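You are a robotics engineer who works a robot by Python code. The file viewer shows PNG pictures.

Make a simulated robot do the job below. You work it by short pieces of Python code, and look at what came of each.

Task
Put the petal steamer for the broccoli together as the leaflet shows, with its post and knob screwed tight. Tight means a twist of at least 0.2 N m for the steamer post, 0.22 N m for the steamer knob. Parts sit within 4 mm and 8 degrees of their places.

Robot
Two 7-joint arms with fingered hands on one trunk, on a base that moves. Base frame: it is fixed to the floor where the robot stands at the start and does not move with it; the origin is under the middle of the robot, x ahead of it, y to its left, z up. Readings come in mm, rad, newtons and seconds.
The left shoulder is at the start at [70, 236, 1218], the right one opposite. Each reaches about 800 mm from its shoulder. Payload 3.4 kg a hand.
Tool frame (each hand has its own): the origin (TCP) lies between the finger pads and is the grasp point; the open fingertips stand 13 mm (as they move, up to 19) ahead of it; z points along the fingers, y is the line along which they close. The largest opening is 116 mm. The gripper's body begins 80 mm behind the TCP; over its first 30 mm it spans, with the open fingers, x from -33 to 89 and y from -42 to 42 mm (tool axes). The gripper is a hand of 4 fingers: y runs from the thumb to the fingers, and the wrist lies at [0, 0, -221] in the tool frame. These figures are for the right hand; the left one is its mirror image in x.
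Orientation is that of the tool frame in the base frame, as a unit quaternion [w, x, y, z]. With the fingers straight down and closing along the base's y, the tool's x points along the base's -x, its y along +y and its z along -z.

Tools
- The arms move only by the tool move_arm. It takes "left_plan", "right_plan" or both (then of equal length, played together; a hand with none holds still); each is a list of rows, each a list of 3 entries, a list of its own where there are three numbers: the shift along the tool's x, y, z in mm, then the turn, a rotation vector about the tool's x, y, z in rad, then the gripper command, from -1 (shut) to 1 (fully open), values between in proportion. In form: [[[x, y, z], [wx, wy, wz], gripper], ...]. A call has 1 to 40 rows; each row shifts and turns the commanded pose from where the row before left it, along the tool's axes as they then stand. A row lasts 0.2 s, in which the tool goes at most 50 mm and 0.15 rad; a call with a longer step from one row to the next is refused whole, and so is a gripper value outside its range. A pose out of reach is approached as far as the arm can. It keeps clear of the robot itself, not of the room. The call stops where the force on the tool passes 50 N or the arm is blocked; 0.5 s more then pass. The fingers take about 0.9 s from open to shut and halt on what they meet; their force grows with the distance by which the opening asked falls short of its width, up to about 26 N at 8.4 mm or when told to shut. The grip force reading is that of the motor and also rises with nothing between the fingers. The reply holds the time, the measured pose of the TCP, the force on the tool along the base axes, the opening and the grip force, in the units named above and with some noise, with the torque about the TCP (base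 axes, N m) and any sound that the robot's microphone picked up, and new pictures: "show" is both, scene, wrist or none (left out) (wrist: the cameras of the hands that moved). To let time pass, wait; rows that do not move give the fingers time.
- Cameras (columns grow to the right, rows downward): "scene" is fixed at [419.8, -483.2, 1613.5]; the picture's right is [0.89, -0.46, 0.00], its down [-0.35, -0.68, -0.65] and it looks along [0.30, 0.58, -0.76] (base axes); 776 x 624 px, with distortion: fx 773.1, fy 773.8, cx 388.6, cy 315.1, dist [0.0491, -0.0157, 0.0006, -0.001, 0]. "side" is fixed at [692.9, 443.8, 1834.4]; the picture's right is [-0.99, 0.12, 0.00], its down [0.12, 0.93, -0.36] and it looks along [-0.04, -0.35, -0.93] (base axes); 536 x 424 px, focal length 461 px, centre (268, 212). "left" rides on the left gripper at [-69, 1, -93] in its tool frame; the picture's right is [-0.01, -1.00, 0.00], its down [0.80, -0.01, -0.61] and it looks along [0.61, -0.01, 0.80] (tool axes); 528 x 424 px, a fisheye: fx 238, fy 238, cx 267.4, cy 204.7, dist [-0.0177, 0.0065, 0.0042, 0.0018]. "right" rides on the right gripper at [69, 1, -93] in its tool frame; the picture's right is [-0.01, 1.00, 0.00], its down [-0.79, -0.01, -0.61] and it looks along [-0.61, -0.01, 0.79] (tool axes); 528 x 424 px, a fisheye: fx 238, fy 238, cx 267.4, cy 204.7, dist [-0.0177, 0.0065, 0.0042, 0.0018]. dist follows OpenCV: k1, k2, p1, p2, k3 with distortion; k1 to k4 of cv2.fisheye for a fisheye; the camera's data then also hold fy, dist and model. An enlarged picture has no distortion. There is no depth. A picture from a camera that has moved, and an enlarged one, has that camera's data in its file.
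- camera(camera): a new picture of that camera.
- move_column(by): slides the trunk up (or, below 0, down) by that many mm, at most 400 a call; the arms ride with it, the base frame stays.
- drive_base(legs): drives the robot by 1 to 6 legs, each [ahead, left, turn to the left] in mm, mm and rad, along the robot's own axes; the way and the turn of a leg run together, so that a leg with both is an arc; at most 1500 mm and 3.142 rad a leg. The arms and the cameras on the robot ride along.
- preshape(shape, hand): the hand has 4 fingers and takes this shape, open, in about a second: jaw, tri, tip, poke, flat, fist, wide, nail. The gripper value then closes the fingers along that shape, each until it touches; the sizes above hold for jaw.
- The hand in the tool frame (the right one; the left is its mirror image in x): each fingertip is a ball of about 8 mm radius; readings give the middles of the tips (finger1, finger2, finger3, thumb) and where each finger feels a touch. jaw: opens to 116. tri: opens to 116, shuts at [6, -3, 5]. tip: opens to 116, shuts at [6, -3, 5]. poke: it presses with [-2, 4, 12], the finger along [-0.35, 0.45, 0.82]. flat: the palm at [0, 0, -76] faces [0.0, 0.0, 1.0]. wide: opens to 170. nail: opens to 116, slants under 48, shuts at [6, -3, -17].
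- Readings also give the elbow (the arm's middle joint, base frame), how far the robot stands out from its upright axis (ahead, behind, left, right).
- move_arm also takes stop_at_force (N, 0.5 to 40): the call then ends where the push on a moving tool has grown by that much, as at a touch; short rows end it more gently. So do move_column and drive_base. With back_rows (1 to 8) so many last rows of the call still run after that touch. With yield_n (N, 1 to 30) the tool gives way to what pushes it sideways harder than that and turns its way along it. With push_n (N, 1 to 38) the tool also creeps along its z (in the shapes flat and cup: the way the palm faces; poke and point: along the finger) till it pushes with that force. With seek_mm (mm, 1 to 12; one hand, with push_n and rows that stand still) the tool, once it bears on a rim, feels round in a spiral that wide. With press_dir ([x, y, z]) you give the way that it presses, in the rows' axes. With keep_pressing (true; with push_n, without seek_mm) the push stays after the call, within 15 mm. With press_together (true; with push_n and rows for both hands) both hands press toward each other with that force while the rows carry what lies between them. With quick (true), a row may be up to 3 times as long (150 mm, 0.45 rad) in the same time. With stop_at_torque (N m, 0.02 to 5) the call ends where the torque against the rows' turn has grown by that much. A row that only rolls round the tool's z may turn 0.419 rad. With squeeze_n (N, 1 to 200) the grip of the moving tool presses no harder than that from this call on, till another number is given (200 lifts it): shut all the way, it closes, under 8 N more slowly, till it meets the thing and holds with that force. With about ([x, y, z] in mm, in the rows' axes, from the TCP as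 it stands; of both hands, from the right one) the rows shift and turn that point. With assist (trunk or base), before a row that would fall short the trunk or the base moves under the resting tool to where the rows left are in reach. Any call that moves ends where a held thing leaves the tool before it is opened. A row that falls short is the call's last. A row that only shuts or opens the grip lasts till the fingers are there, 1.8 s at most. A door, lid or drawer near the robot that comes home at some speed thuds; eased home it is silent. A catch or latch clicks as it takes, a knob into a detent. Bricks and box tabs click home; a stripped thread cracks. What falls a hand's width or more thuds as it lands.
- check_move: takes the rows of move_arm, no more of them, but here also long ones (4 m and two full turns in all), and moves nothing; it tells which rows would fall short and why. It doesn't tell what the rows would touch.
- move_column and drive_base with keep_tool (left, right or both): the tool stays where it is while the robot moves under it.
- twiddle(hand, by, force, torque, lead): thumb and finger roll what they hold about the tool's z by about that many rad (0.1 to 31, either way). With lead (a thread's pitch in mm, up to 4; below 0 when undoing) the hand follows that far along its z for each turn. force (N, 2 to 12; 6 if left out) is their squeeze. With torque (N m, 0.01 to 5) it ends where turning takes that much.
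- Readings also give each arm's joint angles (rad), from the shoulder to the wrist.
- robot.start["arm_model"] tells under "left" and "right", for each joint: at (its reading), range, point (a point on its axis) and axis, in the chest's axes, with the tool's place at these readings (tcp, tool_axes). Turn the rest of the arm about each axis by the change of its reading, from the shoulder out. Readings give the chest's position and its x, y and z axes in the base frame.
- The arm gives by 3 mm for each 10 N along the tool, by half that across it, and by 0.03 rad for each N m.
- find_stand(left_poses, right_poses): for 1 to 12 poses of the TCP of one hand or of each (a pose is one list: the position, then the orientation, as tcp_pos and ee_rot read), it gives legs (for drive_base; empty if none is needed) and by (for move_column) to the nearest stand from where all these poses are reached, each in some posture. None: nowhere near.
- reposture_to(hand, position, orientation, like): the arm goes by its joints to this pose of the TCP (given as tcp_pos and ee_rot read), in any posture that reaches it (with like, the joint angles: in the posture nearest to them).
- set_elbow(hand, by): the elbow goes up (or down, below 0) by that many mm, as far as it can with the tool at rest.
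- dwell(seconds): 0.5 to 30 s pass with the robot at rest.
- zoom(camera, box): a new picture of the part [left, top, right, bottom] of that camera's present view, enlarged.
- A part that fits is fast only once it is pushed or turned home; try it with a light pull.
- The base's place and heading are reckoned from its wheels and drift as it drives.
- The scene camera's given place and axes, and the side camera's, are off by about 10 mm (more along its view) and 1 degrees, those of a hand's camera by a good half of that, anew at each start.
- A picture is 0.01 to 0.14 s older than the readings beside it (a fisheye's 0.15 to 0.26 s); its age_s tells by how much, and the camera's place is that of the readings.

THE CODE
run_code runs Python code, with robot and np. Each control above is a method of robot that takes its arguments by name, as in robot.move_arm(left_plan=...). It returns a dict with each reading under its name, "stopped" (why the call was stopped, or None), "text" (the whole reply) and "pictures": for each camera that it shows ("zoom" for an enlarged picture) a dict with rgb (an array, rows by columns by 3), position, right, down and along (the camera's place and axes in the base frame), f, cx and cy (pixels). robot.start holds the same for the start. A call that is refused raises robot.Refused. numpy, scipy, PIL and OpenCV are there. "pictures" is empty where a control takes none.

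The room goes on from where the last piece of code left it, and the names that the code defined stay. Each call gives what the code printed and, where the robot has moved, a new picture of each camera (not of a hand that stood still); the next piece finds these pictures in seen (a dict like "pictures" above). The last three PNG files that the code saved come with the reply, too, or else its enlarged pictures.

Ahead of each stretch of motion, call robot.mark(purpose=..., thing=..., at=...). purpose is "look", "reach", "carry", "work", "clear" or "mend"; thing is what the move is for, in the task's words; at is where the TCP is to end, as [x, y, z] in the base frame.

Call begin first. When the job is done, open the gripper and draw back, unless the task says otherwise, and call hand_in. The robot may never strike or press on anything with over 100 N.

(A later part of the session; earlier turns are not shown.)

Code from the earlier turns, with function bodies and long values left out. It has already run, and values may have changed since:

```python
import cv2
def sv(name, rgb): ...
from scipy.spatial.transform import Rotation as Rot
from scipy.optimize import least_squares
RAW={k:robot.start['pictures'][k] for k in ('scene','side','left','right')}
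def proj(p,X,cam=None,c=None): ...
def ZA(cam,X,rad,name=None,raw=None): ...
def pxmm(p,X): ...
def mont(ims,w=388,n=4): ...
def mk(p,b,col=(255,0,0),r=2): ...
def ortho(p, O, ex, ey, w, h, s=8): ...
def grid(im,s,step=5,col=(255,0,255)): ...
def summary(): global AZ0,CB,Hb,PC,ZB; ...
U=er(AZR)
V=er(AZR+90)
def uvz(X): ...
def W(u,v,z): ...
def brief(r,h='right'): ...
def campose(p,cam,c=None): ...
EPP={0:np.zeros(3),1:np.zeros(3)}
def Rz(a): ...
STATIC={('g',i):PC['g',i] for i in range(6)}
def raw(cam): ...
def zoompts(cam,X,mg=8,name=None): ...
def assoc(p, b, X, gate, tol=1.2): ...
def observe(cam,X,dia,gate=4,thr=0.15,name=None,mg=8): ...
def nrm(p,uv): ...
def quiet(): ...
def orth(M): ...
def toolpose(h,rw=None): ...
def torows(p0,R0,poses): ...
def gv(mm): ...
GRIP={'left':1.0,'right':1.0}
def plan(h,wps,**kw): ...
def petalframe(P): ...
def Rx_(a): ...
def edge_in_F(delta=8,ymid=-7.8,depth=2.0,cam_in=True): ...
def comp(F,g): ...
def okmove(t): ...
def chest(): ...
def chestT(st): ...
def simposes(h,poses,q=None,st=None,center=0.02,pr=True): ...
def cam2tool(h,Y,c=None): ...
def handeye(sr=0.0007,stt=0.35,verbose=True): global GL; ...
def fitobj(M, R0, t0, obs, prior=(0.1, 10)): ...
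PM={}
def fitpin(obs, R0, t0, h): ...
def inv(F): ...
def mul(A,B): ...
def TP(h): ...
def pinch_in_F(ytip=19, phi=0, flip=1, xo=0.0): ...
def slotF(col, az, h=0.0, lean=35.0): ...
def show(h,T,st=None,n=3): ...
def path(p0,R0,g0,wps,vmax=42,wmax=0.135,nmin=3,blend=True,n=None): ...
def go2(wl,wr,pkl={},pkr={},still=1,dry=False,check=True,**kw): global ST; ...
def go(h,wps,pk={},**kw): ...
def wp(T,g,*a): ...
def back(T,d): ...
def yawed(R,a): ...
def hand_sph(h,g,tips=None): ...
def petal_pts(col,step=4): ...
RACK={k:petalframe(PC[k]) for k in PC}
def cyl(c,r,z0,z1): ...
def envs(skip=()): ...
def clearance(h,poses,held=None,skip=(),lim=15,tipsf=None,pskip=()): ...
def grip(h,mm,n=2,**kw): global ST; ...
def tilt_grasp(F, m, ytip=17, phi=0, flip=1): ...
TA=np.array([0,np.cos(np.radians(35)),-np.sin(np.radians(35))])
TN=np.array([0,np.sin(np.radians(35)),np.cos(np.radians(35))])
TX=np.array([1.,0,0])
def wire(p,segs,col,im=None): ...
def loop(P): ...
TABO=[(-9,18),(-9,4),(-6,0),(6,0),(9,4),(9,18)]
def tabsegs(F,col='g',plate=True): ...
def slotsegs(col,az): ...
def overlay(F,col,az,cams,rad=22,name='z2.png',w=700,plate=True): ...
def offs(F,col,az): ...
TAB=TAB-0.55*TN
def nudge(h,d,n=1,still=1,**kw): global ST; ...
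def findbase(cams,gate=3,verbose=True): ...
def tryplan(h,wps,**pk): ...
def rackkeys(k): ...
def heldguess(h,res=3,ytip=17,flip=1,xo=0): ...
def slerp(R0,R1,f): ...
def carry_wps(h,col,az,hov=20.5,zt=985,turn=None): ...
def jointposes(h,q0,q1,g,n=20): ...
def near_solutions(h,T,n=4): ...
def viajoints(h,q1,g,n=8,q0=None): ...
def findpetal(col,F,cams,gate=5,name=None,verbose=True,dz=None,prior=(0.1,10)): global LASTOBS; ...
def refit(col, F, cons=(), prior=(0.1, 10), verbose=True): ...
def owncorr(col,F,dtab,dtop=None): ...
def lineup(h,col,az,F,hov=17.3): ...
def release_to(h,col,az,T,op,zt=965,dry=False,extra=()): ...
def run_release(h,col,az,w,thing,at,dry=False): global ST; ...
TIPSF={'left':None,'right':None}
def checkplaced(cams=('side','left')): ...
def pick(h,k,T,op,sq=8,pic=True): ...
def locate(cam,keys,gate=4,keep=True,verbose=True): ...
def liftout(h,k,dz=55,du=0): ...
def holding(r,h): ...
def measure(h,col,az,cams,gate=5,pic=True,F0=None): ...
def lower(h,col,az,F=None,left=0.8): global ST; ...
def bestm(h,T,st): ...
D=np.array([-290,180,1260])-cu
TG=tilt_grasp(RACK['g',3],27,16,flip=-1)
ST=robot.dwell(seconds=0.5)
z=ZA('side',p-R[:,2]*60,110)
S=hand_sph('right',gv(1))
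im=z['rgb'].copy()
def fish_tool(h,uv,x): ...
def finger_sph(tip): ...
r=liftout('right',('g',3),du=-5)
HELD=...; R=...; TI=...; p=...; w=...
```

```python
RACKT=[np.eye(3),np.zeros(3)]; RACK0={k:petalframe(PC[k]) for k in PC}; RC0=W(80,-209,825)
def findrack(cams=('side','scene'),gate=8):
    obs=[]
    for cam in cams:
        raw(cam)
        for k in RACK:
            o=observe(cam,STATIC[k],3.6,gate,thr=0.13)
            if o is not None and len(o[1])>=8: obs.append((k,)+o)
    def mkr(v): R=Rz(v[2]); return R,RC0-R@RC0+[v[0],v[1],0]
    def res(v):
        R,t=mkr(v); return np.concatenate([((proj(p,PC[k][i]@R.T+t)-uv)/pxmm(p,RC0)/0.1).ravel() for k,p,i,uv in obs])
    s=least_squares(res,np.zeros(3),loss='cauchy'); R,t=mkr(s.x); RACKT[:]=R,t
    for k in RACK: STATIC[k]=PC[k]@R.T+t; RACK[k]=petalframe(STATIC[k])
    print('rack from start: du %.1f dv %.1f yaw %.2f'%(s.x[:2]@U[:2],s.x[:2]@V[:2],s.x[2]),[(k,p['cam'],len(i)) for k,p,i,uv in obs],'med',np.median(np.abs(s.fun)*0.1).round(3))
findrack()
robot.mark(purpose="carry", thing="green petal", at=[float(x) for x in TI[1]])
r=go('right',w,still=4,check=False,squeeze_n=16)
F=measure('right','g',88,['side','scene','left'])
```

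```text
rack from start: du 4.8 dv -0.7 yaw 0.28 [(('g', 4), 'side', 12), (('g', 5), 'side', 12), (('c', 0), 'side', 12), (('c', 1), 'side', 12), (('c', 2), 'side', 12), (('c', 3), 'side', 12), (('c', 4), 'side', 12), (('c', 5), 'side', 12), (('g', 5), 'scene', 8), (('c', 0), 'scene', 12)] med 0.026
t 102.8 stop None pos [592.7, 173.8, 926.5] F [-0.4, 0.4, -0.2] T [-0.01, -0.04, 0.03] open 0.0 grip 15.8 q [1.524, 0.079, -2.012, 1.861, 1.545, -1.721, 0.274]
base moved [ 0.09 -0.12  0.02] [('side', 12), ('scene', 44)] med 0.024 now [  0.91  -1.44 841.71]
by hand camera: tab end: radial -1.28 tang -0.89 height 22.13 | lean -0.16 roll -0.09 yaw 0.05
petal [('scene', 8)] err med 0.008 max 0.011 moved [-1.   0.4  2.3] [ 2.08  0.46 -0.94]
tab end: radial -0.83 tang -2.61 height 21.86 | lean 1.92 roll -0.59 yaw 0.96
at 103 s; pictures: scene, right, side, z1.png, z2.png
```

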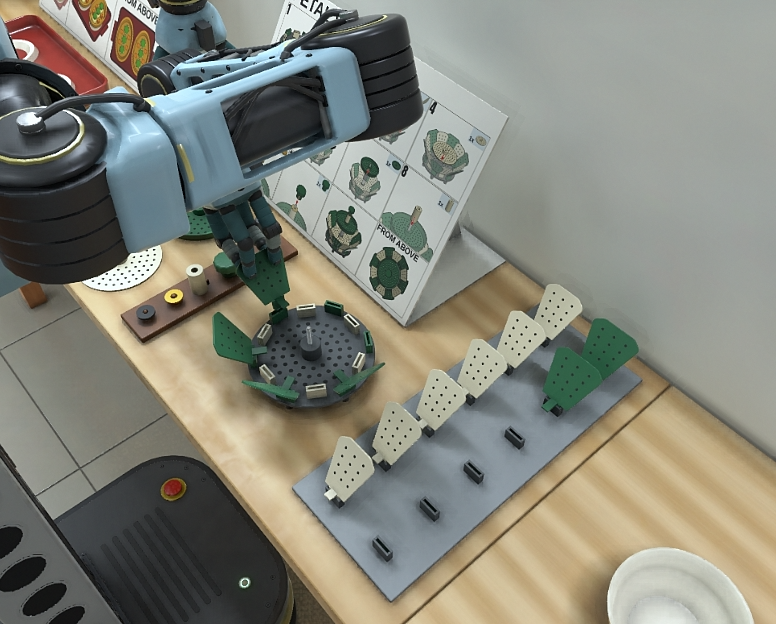

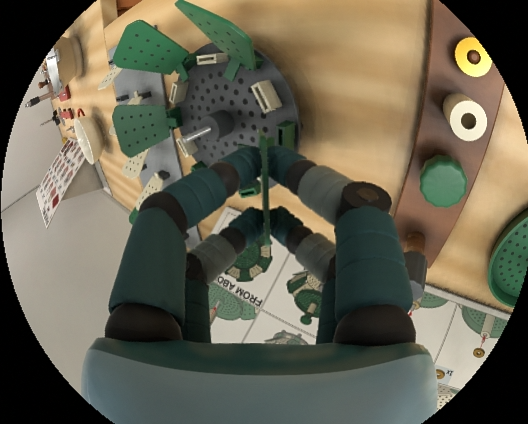

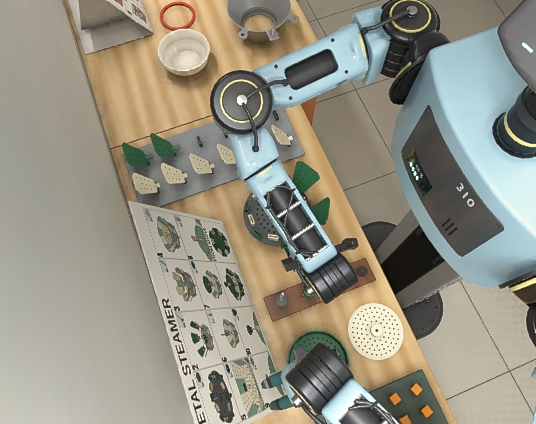

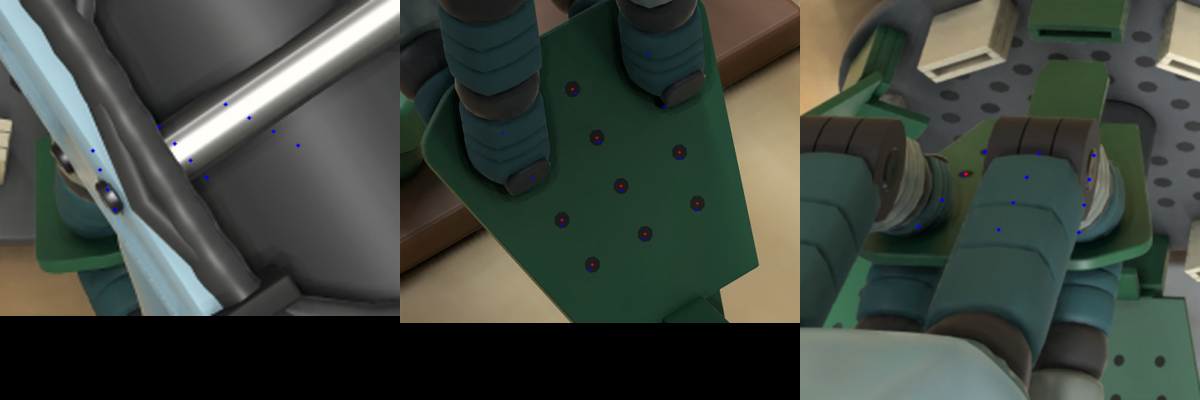

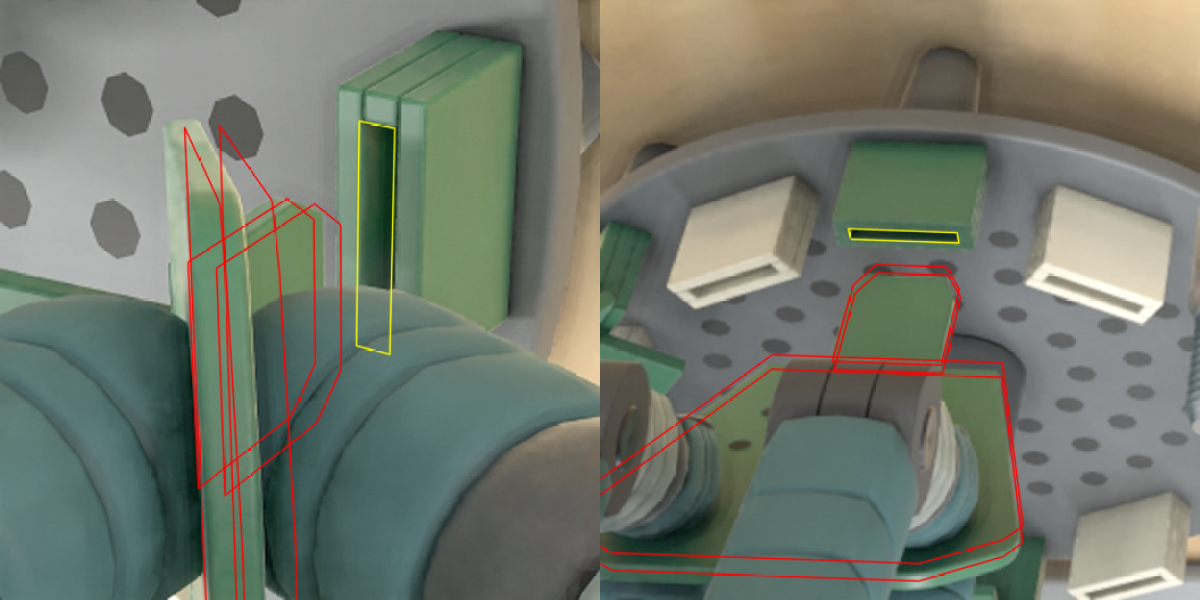

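```python
HW={'g':lambda y:19+0.273*(y+34.1),'c':lambda y:16.4+0.226*(y+34.1)}
OUT={'g':np.array([(-19,-34.1),(19,-34.1),(32.4,15),(32.8,18.5),(31,22),(22.5,27.8),(19,28.8),(-19,28.8),(-22.5,27.8),(-31,22),(-32.8,18.5),(-32.4,15)],float),
     'c':np.array([(-16.4,-34.1),(16.4,-34.1),(27.5,15),(28,18.5),(26.3,22),(17.8,27.8),(14.5,28.8),(-14.5,28.8),(-17.8,27.8),(-26.3,22),(-28,18.5),(-27.5,15)],float)}
def solids(col):
    L=18.3 if col=='g' else 10.2
    return [np.array([[x,y,z] for x,y in OUT[col] for z in (0.25,2.65)]),np.array([TAB+TX*x+TA*s+TN*n for x,s in TABO for n in (-1.2,1.2)]),
            np.array([TAB+TX*x+TA*s-TN*n for x in (-5,5) for s in (17,19.2) for n in (0,L)])]
def edgesamples(col):
    E=[]
    for z in (0.25,2.65):
        for sg in (1,-1):
            for y in np.arange(-32,15,2.5): E.append(([sg*HW[col](y),y,z],[sg*0.25,1,0]))
            for x in np.arange(10.5,HW[col](-34)-0.9,1.5): E.append(([sg*x,-34.1,z],[1,0,0]))
        for x in np.arange(-14,14.1,2): E.append(([x,28.8,z],[1,0,0]))
    for n in (-1.2,1.2):
        for x in np.arange(-4.5,4.6,1): E.append((TAB+TX*x+TN*n,TX))
    return np.array([e[0] for e in E],float),np.array([e[1] for e in E],float)
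from scipy.ndimage import map_coordinates, gaussian_filter1d
def edgeobs(cam,col,F,rng_,occ):
    R,t=F; P,D=edgesamples(col); X=P@R.T+t; o=campose(RAW[cam],cam)[1]
    # hidden behind fingers?
    d=X-o; L=np.linalg.norm(d,axis=1); d/=L[:,None]; c=occ[:,:3]-o; s=d@c.T; dist=np.sqrt(np.maximum(0,(c**2).sum(1)[None]-s**2))
    vis=~((dist<occ[None,:,3]+1.5)&(s<L[:,None]+3)).any(1)
    out=[]
    for grp in (P[:,1]<-12,P[:,1]>=-12):
        m=grp&vis
        if m.sum()<2: continue
        key=(cam,int(grp[0]),tuple(RAW[cam]['position']),ST['t'])
        if key not in ZC: ZC[key]=zoompts(cam,X[m],4)
        p=ZC[key]
        if p is None: continue
        p['Rw'],p['tw']=campose(RAW[cam],cam)
        hull=[cv2.convexHull(proj(p,S@R.T+t).astype(np.float32)) for S in solids(col)]
        lab=np.log(p['rgb'].astype(np.float32)+8); ch=[lab.mean(2)*0.6,(lab[...,1]-lab[...,0])*1.5,(lab[...,1]-lab[...,2])*1.5]
        for i in np.nonzero(m)[0]:
            u=proj(p,np.array([X[i],X[i]+R@D[i]*0.5])); tg=u[1]-u[0]; tg/=np.linalg.norm(tg); n=np.array([-tg[1],tg[0]]); u=u[0]; k=pxmm(p,X[i])
            ins=lambda q:any(cv2.pointPolygonTest(h_,(float(q[0]),float(q[1])),False)>0 for h_ in hull)
            a,b=ins(u+n*0.06*k),ins(u-n*0.06*k)
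            if a==b: continue
            if a: n=-n
            if ins(u+n*0.8*k) or not (5<u[0]<p['rgb'].shape[1]-5 and 5<u[1]<p['rgb'].shape[0]-5): continue
            ss=np.arange(-rng_*k-3,rng_*k+3,0.5); Q=u+ss[:,None,None]*n+np.array([-2,0,2])[None,:,None]*tg
            g=np.sqrt(sum(gaussian_filter1d(map_coordinates(c_,[Q[...,1],Q[...,0]],order=1,mode='nearest').mean(1),2,order=1)**2 for c_ in ch))
            g=g*np.exp(-0.5*(ss/(rng_*k))**2); j=np.argmax(g[5:-5])+5
            if g[j]>0.012: out.append((p,P[i],u+n*ss[j],n,k))
    return out
ZC={}
def occluders():
    out=[]
    for h in ('left','right'):
        R,p=TP(h); S=hand_sph(h,GRIP[h],TIPSF[h](GRIP[h]) if TIPSF[h] else None); S=S[:-3]; out.append(np.c_[S[:,:3]@R.T+p,S[:,3]])
    return np.vstack(out)
def edgefit(col,F,cams,rngs=(1.0,0.5,0.35),name='z3.png',Fp=None):
    M=np.vstack([PM[col],PM[col]+[0,0,2.9]]); occ=occluders(); Fp=Fp or F
    for rg in rngs:
        EO=[e for cam in cams for e in edgeobs(cam,col,F,rg,occ)]; R0,t0=F
        grp={}
        for e in EO: grp.setdefault(id(e[0]),[]).append(e)
        grp=[(g[0][0],)+tuple(np.array([e[j] for e in g]) for j in (1,2,3,4)) for g in grp.values()]
        def res(v):
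            R=Rot.from_rotvec(v[:3]).as_matrix()@R0; t=t0+v[3:]; X=M@R.T+t; out=[]
            for p,P,u,n,k in grp: out.append(((proj(p,P@R.T+t)-u)*n).sum(1)/k/0.1)
            for p,i,uv in LASTOBS:
                Rc,tc=campose(p,p['cam']); Y=(X[i]-tc)@Rc; rr=np.linalg.norm(Y,axis=1)[:,None]; out.append(((Y/rr-nrm(p,uv))*rr/0.06).ravel())
            return np.concatenate(out+[Rot.from_matrix(R@Fp[0].T).as_rotvec()/0.05,(t-Fp[1])/3])
        s=least_squares(res,np.zeros(6),loss='cauchy',f_scale=1.5,x_scale=[.01]*3+[1]*3); F=(Rot.from_rotvec(s.x[:3]).as_matrix()@R0,t0+s.x[3:])
    e=np.abs(s.fun[:len(EO)])*0.1; print('edges',len(EO),'med %.2f, %d over 0.25'%(np.median(e),(e>0.25).sum()),'holes med %.3f'%(np.median(np.abs(s.fun[len(EO):-6]))*0.06 if LASTOBS else 0))
    if name: sv(name,mont([mk(wire(p,tabsegs(F,col),(255,0,0),(255*(p['rgb']/255.)**0.7).astype(np.uint8)),u,(255,255,0)) for p,P,u,n,k in grp],400,len(grp)))
    return F
F1=owncorr('g',F,-1.4,-1.45); offs(F1,'g',88)
F2=edgefit('g',F1,['right','left']); offs(F2,'g',88)
F3=edgefit('g',mul(TP('right'),HELD['right']),['right'],(1.5,0.8,0.4,0.35),name=None); offs(F3,'g',88)
overlay(F2,'g',88,['right','left'],w=600)
```

```text
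petal [('scene', 8)] err med 0.018 max 0.036 moved [ 0.48  0.33 -1.43] [-0.04  0.19  0.01]
tab end: radial -1.76 tang -2.09 height 22.96 | lean 1.88 roll -0.47 yaw 1.11
edges 105 med 0.04, 3 over 0.25 holes med 0.014
tab end: radial -1.84 tang -2.08 height 23.03 | lean 1.97 roll -0.54 yaw 1.12
edges 60 med 0.15, 16 over 0.25 holes med 0.037
tab end: radial -0.86 tang -2.25 height 23.29 | lean -0.41 roll -1.85 yaw -0.24
at 103 s; pictures: z3.png, z2.png
```

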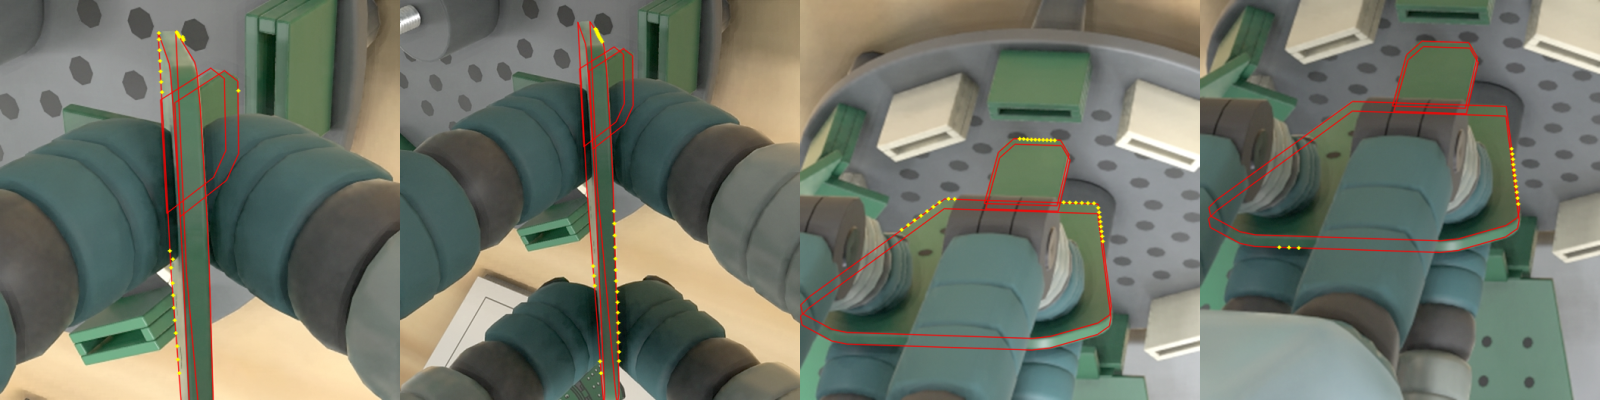

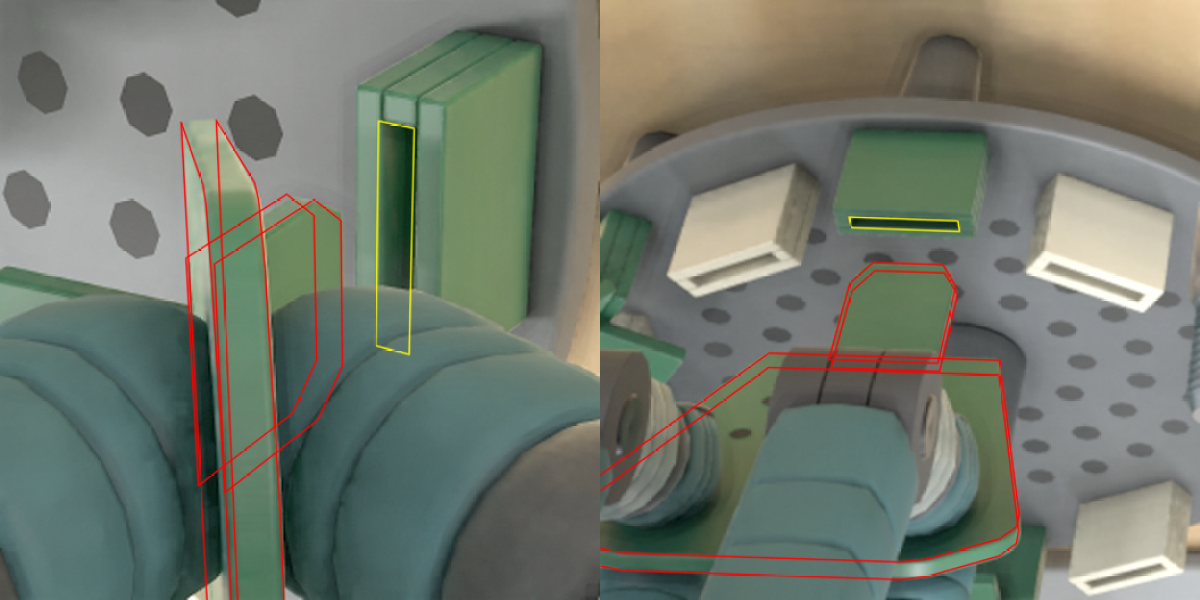

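```python
def edgescore(col,F,cams,occ):
    EO=[e for cam in cams for e in edgeobs(cam,col,F,0.6,occ)]
    if not EO: return 0
    d=np.array([((proj(p,F[0]@P+F[1])[0]-u)@n)/k for p,P,u,n,k in EO]); return np.exp(-(d/0.25)**2).sum()
def measure(h,col,az,cams,gate=5,pic=True,search=True,ecams=None):
    global LASTOBS
    o='left' if h=='right' else 'right'; ecams=ecams or [h]
    raw('side'); raw('scene'); findbase(['side','scene'])
    locate(h,['b'],4,keep=False,verbose=False)
    if o in cams or o in ecams:
        try: locate(o,['b'],4,keep=False,verbose=False)
        except Exception: cams=[c for c in cams if c!=o]; ecams=[c for c in ecams if c!=o]
    Fp=mul(TP(h),HELD[h]); print('by hand camera:',end=' '); offs(Fp,col,az)
    F=findpetal(col,Fp,cams,gate=gate)
    if F is None: LASTOBS=[]; F=Fp
    if search and LASTOBS:
        p0=max(LASTOBS,key=lambda o_:len(o_[1]))[0]; d=F[1]-campose(p0,p0['cam'])[1]; d/=np.linalg.norm(d); occ=occluders()
        ds=np.arange(-4,4.1,0.4) if len(LASTOBS)==1 else np.arange(-0.8,0.9,0.4)
        sc=[edgescore(col,(F[0],F[1]+d*s),ecams,occ) for s in ds]; F=(F[0],F[1]+d*ds[int(np.argmax(sc))])
    elif not search: F=Fp if len(LASTOBS)<2 else F
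    F=edgefit(col,F,ecams,(0.7,0.45,0.35),name=None); offs(F,col,az)
    if pic: overlay(F,col,az,[h]+[c for c in set(list(cams)+list(ecams)) if c==o],w=600,name='z2.png')
    return F
r=lineup('right','g',88,F2,17.6)
F=measure('right','g',88,['scene'],gate=2,ecams=['right','left'])
```

```text
t 104.1 stop None pos [591.2, 172.5, 922.0] F [-0.7, 0.4, 0.3] T [0.01, 0.01, 0.03] open 0.0 grip 16.0 q [1.515, 0.105, -2.009, 1.873, 1.536, -1.696, 0.279]
base moved [ 0. -0.  0.] [('side', 11), ('scene', 44)] med 0.023 now [  0.91  -1.44 841.71]
by hand camera: tab end: radial -0.70 tang 0.37 height 17.96 | lean 0.33 roll -0.03 yaw -0.01
petal [('scene', 8)] err med 0.010 max 0.017 moved [ 0.13  0.22 -0.48] [-0.09 -0.01  0.08]
edges 110 med 0.05, 3 over 0.25 holes med 0.012
tab end: radial -0.53 tang 0.29 height 17.92 | lean 0.22 roll -0.02 yaw 0.11
at 104 s; pictures: scene, right, side, z2.png
```

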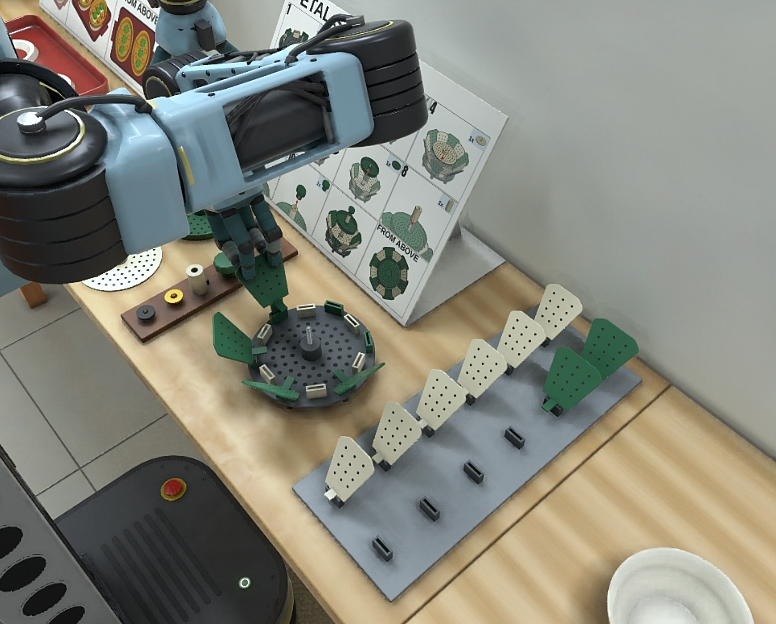

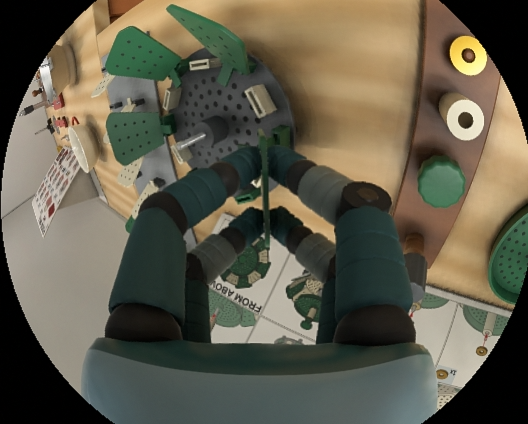

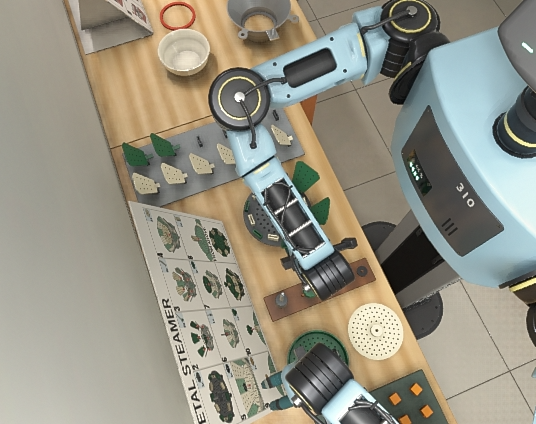

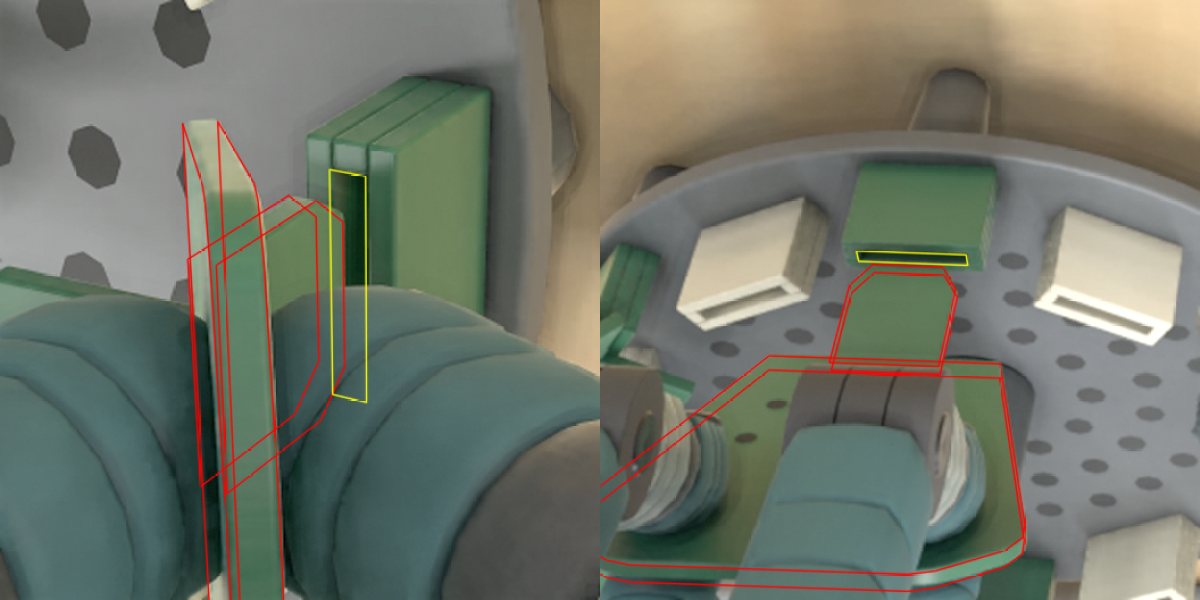

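```python
r=lower('right','g',88,F)
F=measure('right','g',88,['scene'],gate=2,pic=False,ecams=['right','left'])
findrack(); TG=tilt_grasp(RACK['g',4],29,16,flip=-1)
w=release_to('right','g',88,TG,26,zt=985)
run_release('right','g',88,w,'green petal',TG[1],dry=True)
clearance('right',[(TG[1],TG[0],gv(26))],lim=40)
quiet()
```

```text
tab end: radial -0.53 tang 0.29 height 17.92 | lean 0.22 roll -0.02 yaw 0.11
t 106.7 stop None pos [591.3, 175.2, 904.3] F [-0.5, -1.0, -0.3] T [-0.03, 0.02, 0.01] open 0.0 grip 16.0 q [1.48, 0.086, -2.035, 1.831, 1.506, -1.674, 0.269]
mean force [-0.03, -0.66, 0.27]
base moved [ 0.    0.14 -0.02] [('side', 9), ('scene', 43)] med 0.023 now [  0.95  -1.31 841.71]
by hand camera: tab end: radial 0.44 tang -0.78 height 0.48 | lean 0.29 roll -0.00 yaw 0.11
petal [('scene', 8)] err med 0.009 max 0.010 moved [-0.01  0.09  0.11] [ 0.56 -0.24  0.34]
edges 100 med 0.06, 1 over 0.25 holes med 0.011
tab end: radial -0.13 tang -0.38 height 0.97 | lean 0.89 roll 0.25 yaw -0.01
rack from start: du 4.8 dv -0.7 yaw 0.28 [(('g', 4), 'side', 12), (('g', 5), 'side', 12), (('c', 0), 'side', 12), (('c', 2), 'side', 12), (('c', 3), 'side', 12), (('c', 4), 'side', 12), (('c', 5), 'side', 12), (('g', 4), 'scene', 12), (('g', 5), 'scene', 12), (('c', 0), 'scene', 12), (('c', 1), 'scene', 12), (('c', 2), 'scene', 12), (('c', 3), 'scene', 12), (('c', 4), 'scene', 12), (('c', 5), 'scene', 12)] med 0.042
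21 every row is in reach
right clearances {('hand', ('placed', 'g', 88)): (1.9, 2)}
right clearances {('hand', ('rack', 'g', 4)): (8.5, 1), ('hand', ('rack', 'g', 5)): (24.7, 1), ('hand', ('rack', 'c', 4)): (29.6, 1), ('hand', ('rack', 'c', 5)): (37.7, 1), ('hand', 'holders'): (30.1, 1), ('hand', 'wall'): (23.4, 1)}
at 107 s; pictures: scene, right, side
```

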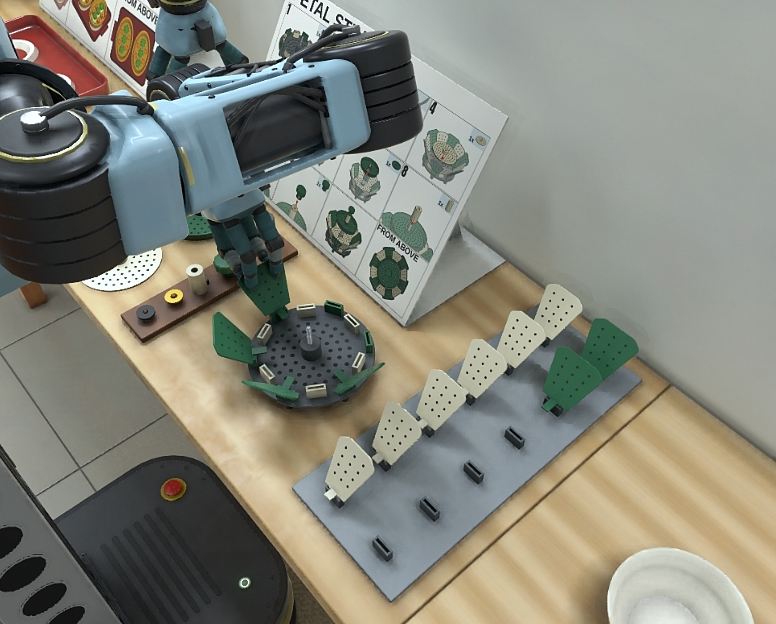

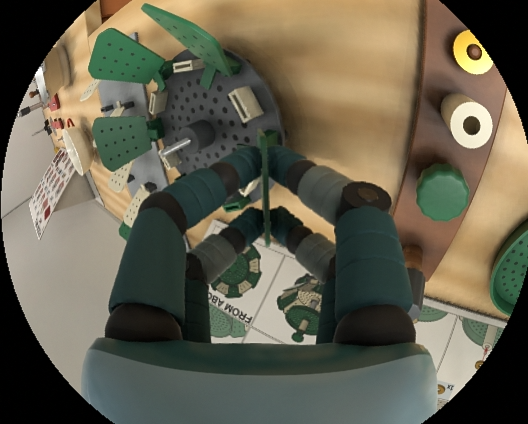

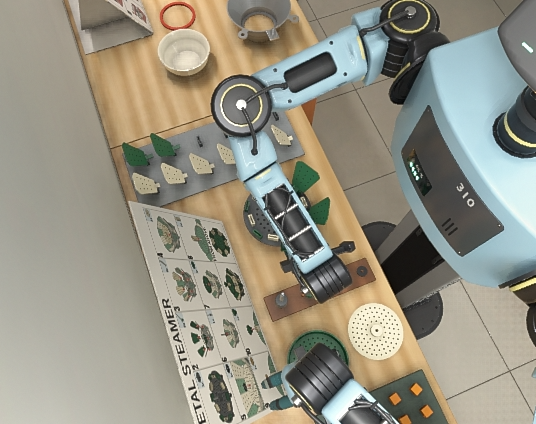

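```python
def release_to(h,col,az,T,op,zt=975,extra=()):
    T0=TP(h); g=gv(op); pre=back(T,42)
    w=[(T0[1],T0[0],gv(18),7),wp(back(T0,36),gv(18),3)]+list(extra)
    if not extra:
        a=back(T0,36); b=back(T,70)
        for f in (0.3,0.7):
            p=a[1]+(b[1]-a[1])*f; p[2]=max(p[2],zt); w.append((p,slerp(T0[0],T[0],f),g))
    w+=[wp(back(T,62),g),wp(pre,g,1.5)]
    return w
w=release_to('right','g',88,TG,26,zt=985)
r=run_release('right','g',88,w,'green petal',TG[1])
if r:
    checkplaced(('side','scene'))
    r=pick('right',('g',4),TG,26,sq=6)
```

```text
22 every row is in reach
right clearances {('hand', ('placed', 'g', 88)): (4.0, 1)}
t 112.7 stop None pos [876.0, -118.1, 929.2] F [0.2, -0.2, -0.3] T [0.01, 0.0, 0.01] open 27.4 grip 0.0 q [1.511, 0.97, -1.88, 1.15, 1.717, -1.367, 0.154]
base moved [ 0.01  0.07 -0.01] [('side', 50), ('scene', 45)] med 0.036 now [  0.98  -1.24 841.71]
g 148 [('side', 12), ('scene', 12)] tab end: radial -0.21 tang 0.30 height -0.38 | lean 1.87 roll 0.00 yaw -0.03
g -152 [('side', 12)] tab end: radial -0.35 tang -0.41 height -0.03 | lean 1.81 roll -0.04 yaw -0.11
g -92 [('side', 12)] tab end: radial -0.43 tang 0.28 height 0.01 | lean 1.78 roll -0.17 yaw -0.03
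g 88 [('side', 12), ('scene', 6)] tab end: radial -0.17 tang -0.26 height -0.25 | lean 1.93 roll 0.29 yaw -0.03
locate right {('g', 4): 12, ('g', 5): 8, ('c', 4): 11, ('c', 5): 12, 'b': 0} med 0.032 max 0.07 rot [ 2.5  0.1 -2.7] shift [ 2.93  0.44 -0.65] at pts [-2.65 -0.8   0.72]
right clearances {('hand', ('rack', 'g', 4)): (6.2, 3)}
t 114.0 stop None pos [871.7, -117.1, 886.9] F [0.5, -0.5, 0.4] T [0.01, 0.04, -0.02] open 27.4 grip 0.1 q [1.419, 0.944, -1.876, 1.112, 1.705, -1.279, 0.147]
locate right {('g', 4): 11, ('g', 5): 0, ('c', 4): 7, ('c', 5): 11, 'b': 0} med 0.042 max 0.09 rot [ 0.4  0.8 -0.3] shift [1.97 1.7  0.38] at pts [-2.02 -1.77 -0.37]
tool error [ 1.168  2.188 -0.741]
t 116.0 stop None pos [870.9, -118.6, 887.1] F [-1.6, -0.8, 0.3] T [-0.01, 0.07, -0.01] open 3.3 grip 5.8 q [1.419, 0.942, -1.878, 1.11, 1.707, -1.281, 0.145]
[[18.9, 6.4, 4.5], [-19.7, 7.1, 3.7], [-19.2, -9.7, 3.4], [19.5, -8.7, 3.7]] [[19.2, 1.9, 1.3], [-19.4, 2.4, 1.8], [-18.9, -4.1, 7.7], [18.9, -4.4, 7.4]]
[-0.47, -0.27, 0.3]
at 116 s; pictures: scene, right, side, z1.png
```

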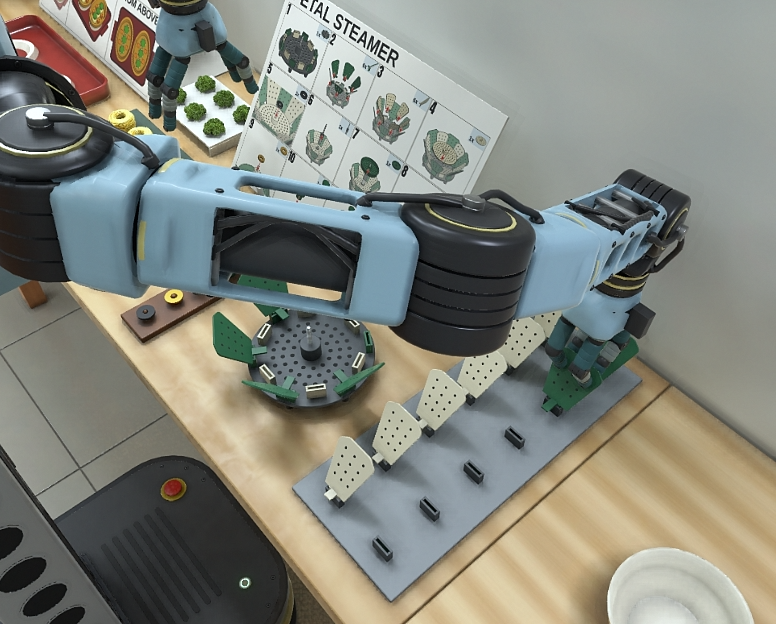

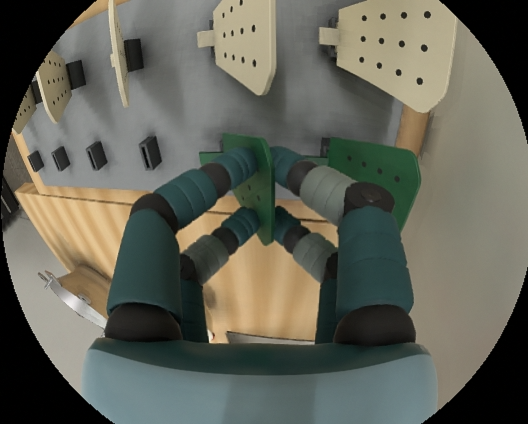

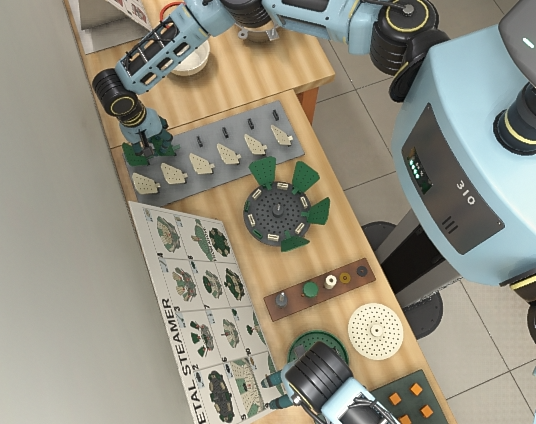

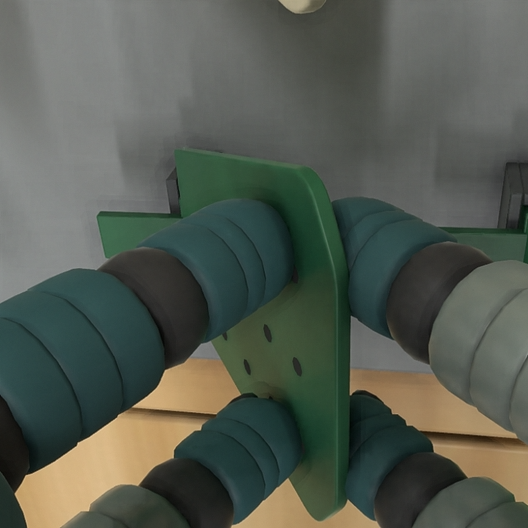

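```python
robot.mark(purpose="work", thing="petal rack", at=[float(x) for x in TP('right')[1]-U*28])
r=nudge('right',-U*28,n=7,still=3,stop_at_force=7); print(r.get('right_mean force'),r['right_fingertips'],r.get('right_touch'))
for k in RACK: STATIC[k]=STATIC[k]-U*27
findrack(gate=8)
ZA('right',RACK['g',4][1],45,'z1.png')
```

```text
t 118.2 stop None pos [842.5, -123.6, 888.6] F [3.4, -0.2, 3.8] T [-0.01, 0.0, 0.0] open 3.7 grip 5.9 q [1.485, 1.059, -1.955, 1.307, 1.686, -1.246, 0.222]
[2.72, 0.26, 4.4] [[19.1, 7.8, 2.8], [-19.7, 7.1, 3.7], [-19.2, -9.7, 3.4], [19.3, -7.9, 3.5]] [[19.2, 2.2, 1.4], [-17.9, 0.9, 1.9], [-20.0, -2.8, 6.3], [18.6, -2.9, 5.5]]
rack from start: du -18.7 dv 1.6 yaw -0.44 [(('g', 5), 'side', 11), (('c', 0), 'side', 12), (('c', 1), 'side', 12), (('c', 2), 'side', 12), (('c', 3), 'side', 12), (('c', 4), 'side', 12), (('c', 5), 'side', 12), (('c', 0), 'scene', 12), (('c', 1), 'scene', 12), (('c', 2), 'scene', 12)] med 0.034
at 118 s; pictures: scene, right, side, z1.png
```

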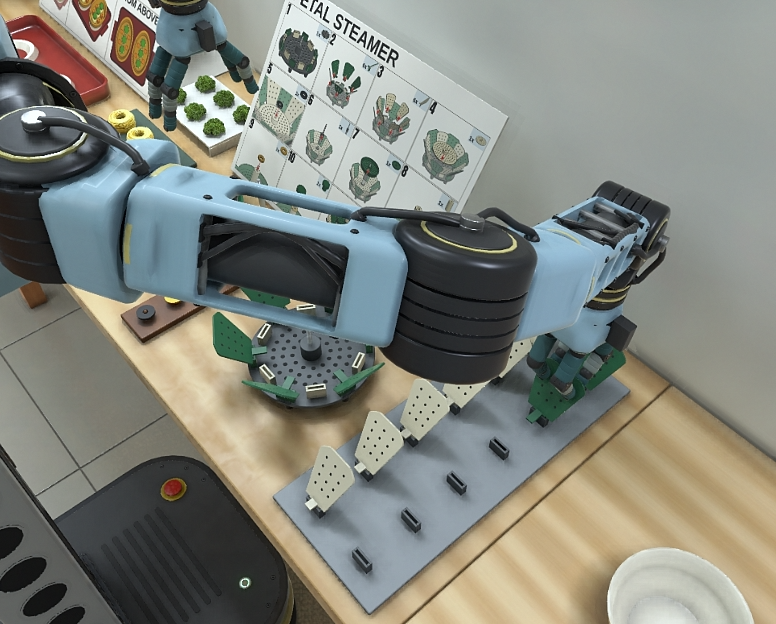

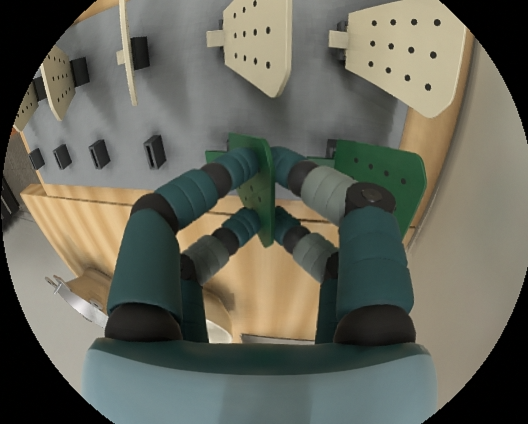

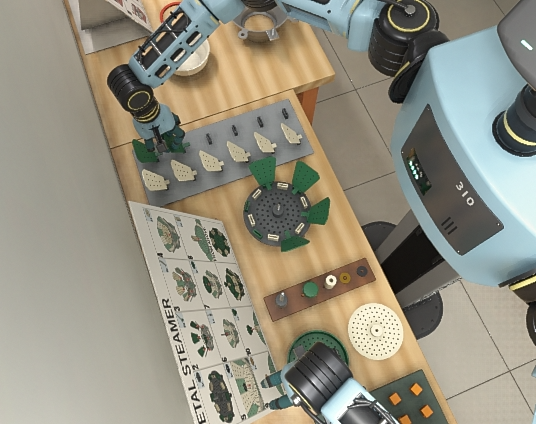

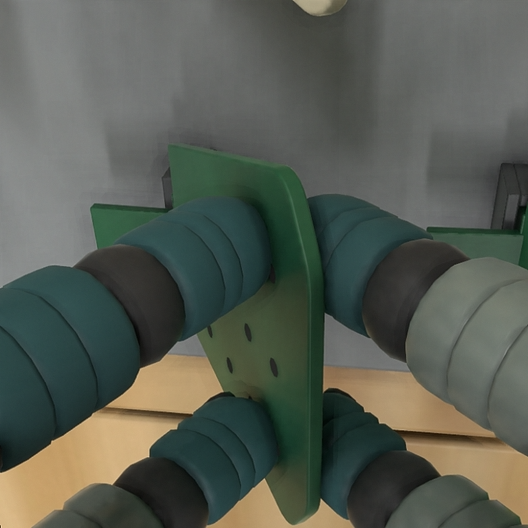

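```python
def liftout(h,k,dz=58,u0=0,u1=-7):
    FR=RACK.pop(k); STATIC.pop(k); p_,R_=toolpose(h)
    robot.mark(purpose="carry", thing={'g':'green','c':'cream'}[k[0]]+" petal", at=[float(x) for x in p_+[0,0,dz]])
    r=go(h,[(p_+[0,0,10]+U*u0,R_,-1,8),(p_+[0,0,21]+U*(u0+u1),R_,-1,7),(p_+[0,0,dz]+U*(u0+u1-3),R_,-1,2)],still=0); print(r[h+'_fingertips'],r.get(h+'_touch'))
    return r
def holding(r,h): return r is not None and r['stopped'] is None and r[h+'_grasp_force']>3.5 and r.get(h+'_touch') and len(r[h+'_touch'])>=2
r=liftout('right',('g',4),u0=2)
if holding(r,'right'):
    HELD={'right':heldguess('right',2.5,16.5,-1,0)}
    w,TI=carry_wps('right','g',28,hov=22,zt=995); ok,t,PS=tryplan('right',w); print(len(PS),t); c=clearance('right',PS,('g',HELD['right']),lim=30)
quiet()
```

```text
t 120.5 stop None pos [833.1, -126.0, 944.0] F [0.1, -0.1, -0.6] T [-0.01, -0.03, 0.02] open 3.5 grip 6.0 q [1.592, 1.168, -1.906, 1.454, 1.653, -1.386, 0.265]
[[18.8, 6.8, 3.4], [-18.7, 5.7, 2.3], [-19.2, -9.7, 3.4], [19.3, -7.9, 3.5]] [[18.9, 0.3, 2.6], [-18.2, -0.6, 2.9], [-18.7, -2.9, 3.9], [18.3, -1.5, 4.2]]
12 every row is in reach
right clearances {('petal', ('rack', 'c', 3)): (23.1, 3), ('petal', 'slots'): (4.6, 12), ('hand', 'leaflet'): (22.4, 12)}
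at 121 s; pictures: scene, right, side
```

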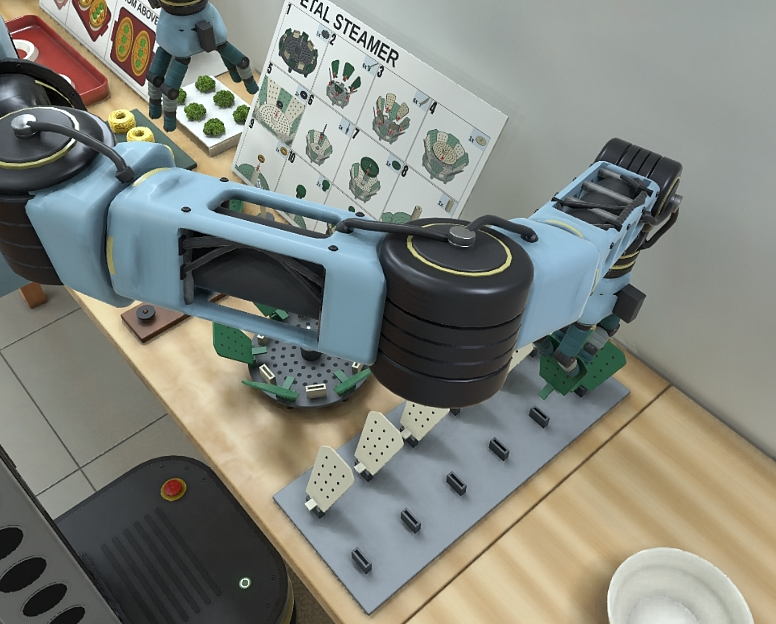

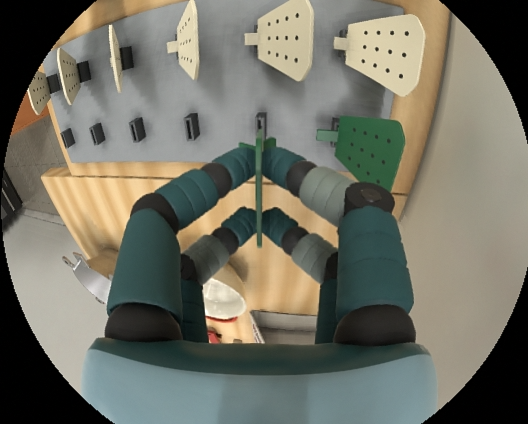

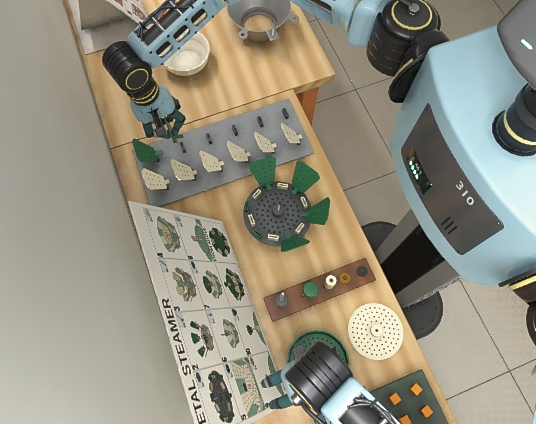

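```python
robot.mark(purpose="carry", thing="green petal", at=[float(x) for x in TI[1]])
r=go('right',w,still=4,check=False,squeeze_n=16)
F=measure('right','g',28,['side','scene','left'],ecams=['right'])
```

```text
t 124.5 stop None pos [690.8, 143.2, 925.7] F [-0.5, -0.3, -0.8] T [0.02, -0.01, 0.02] open 2.9 grip 15.4 q [1.492, 0.368, -1.927, 1.435, 1.852, -1.656, 0.553]
base moved [ 0. -0. -0.] [('side', 51), ('scene', 45)] med 0.036 now [  0.98  -1.25 841.71]
by hand camera: tab end: radial 3.69 tang 0.26 height 22.18 | lean -0.13 roll -0.10 yaw -0.28
petal [('scene', 8), ('left', 3)] err med 0.057 max 0.095 moved [-1.19  0.61 -0.46] [-3.66 -1.78  0.48]
edges 27 med 0.04, 0 over 0.25 holes med 0.013
tab end: radial 6.61 tang -0.88 height 21.85 | lean -3.68 roll -0.66 yaw -1.96
at 124 s; pictures: scene, right, side, z2.png
```

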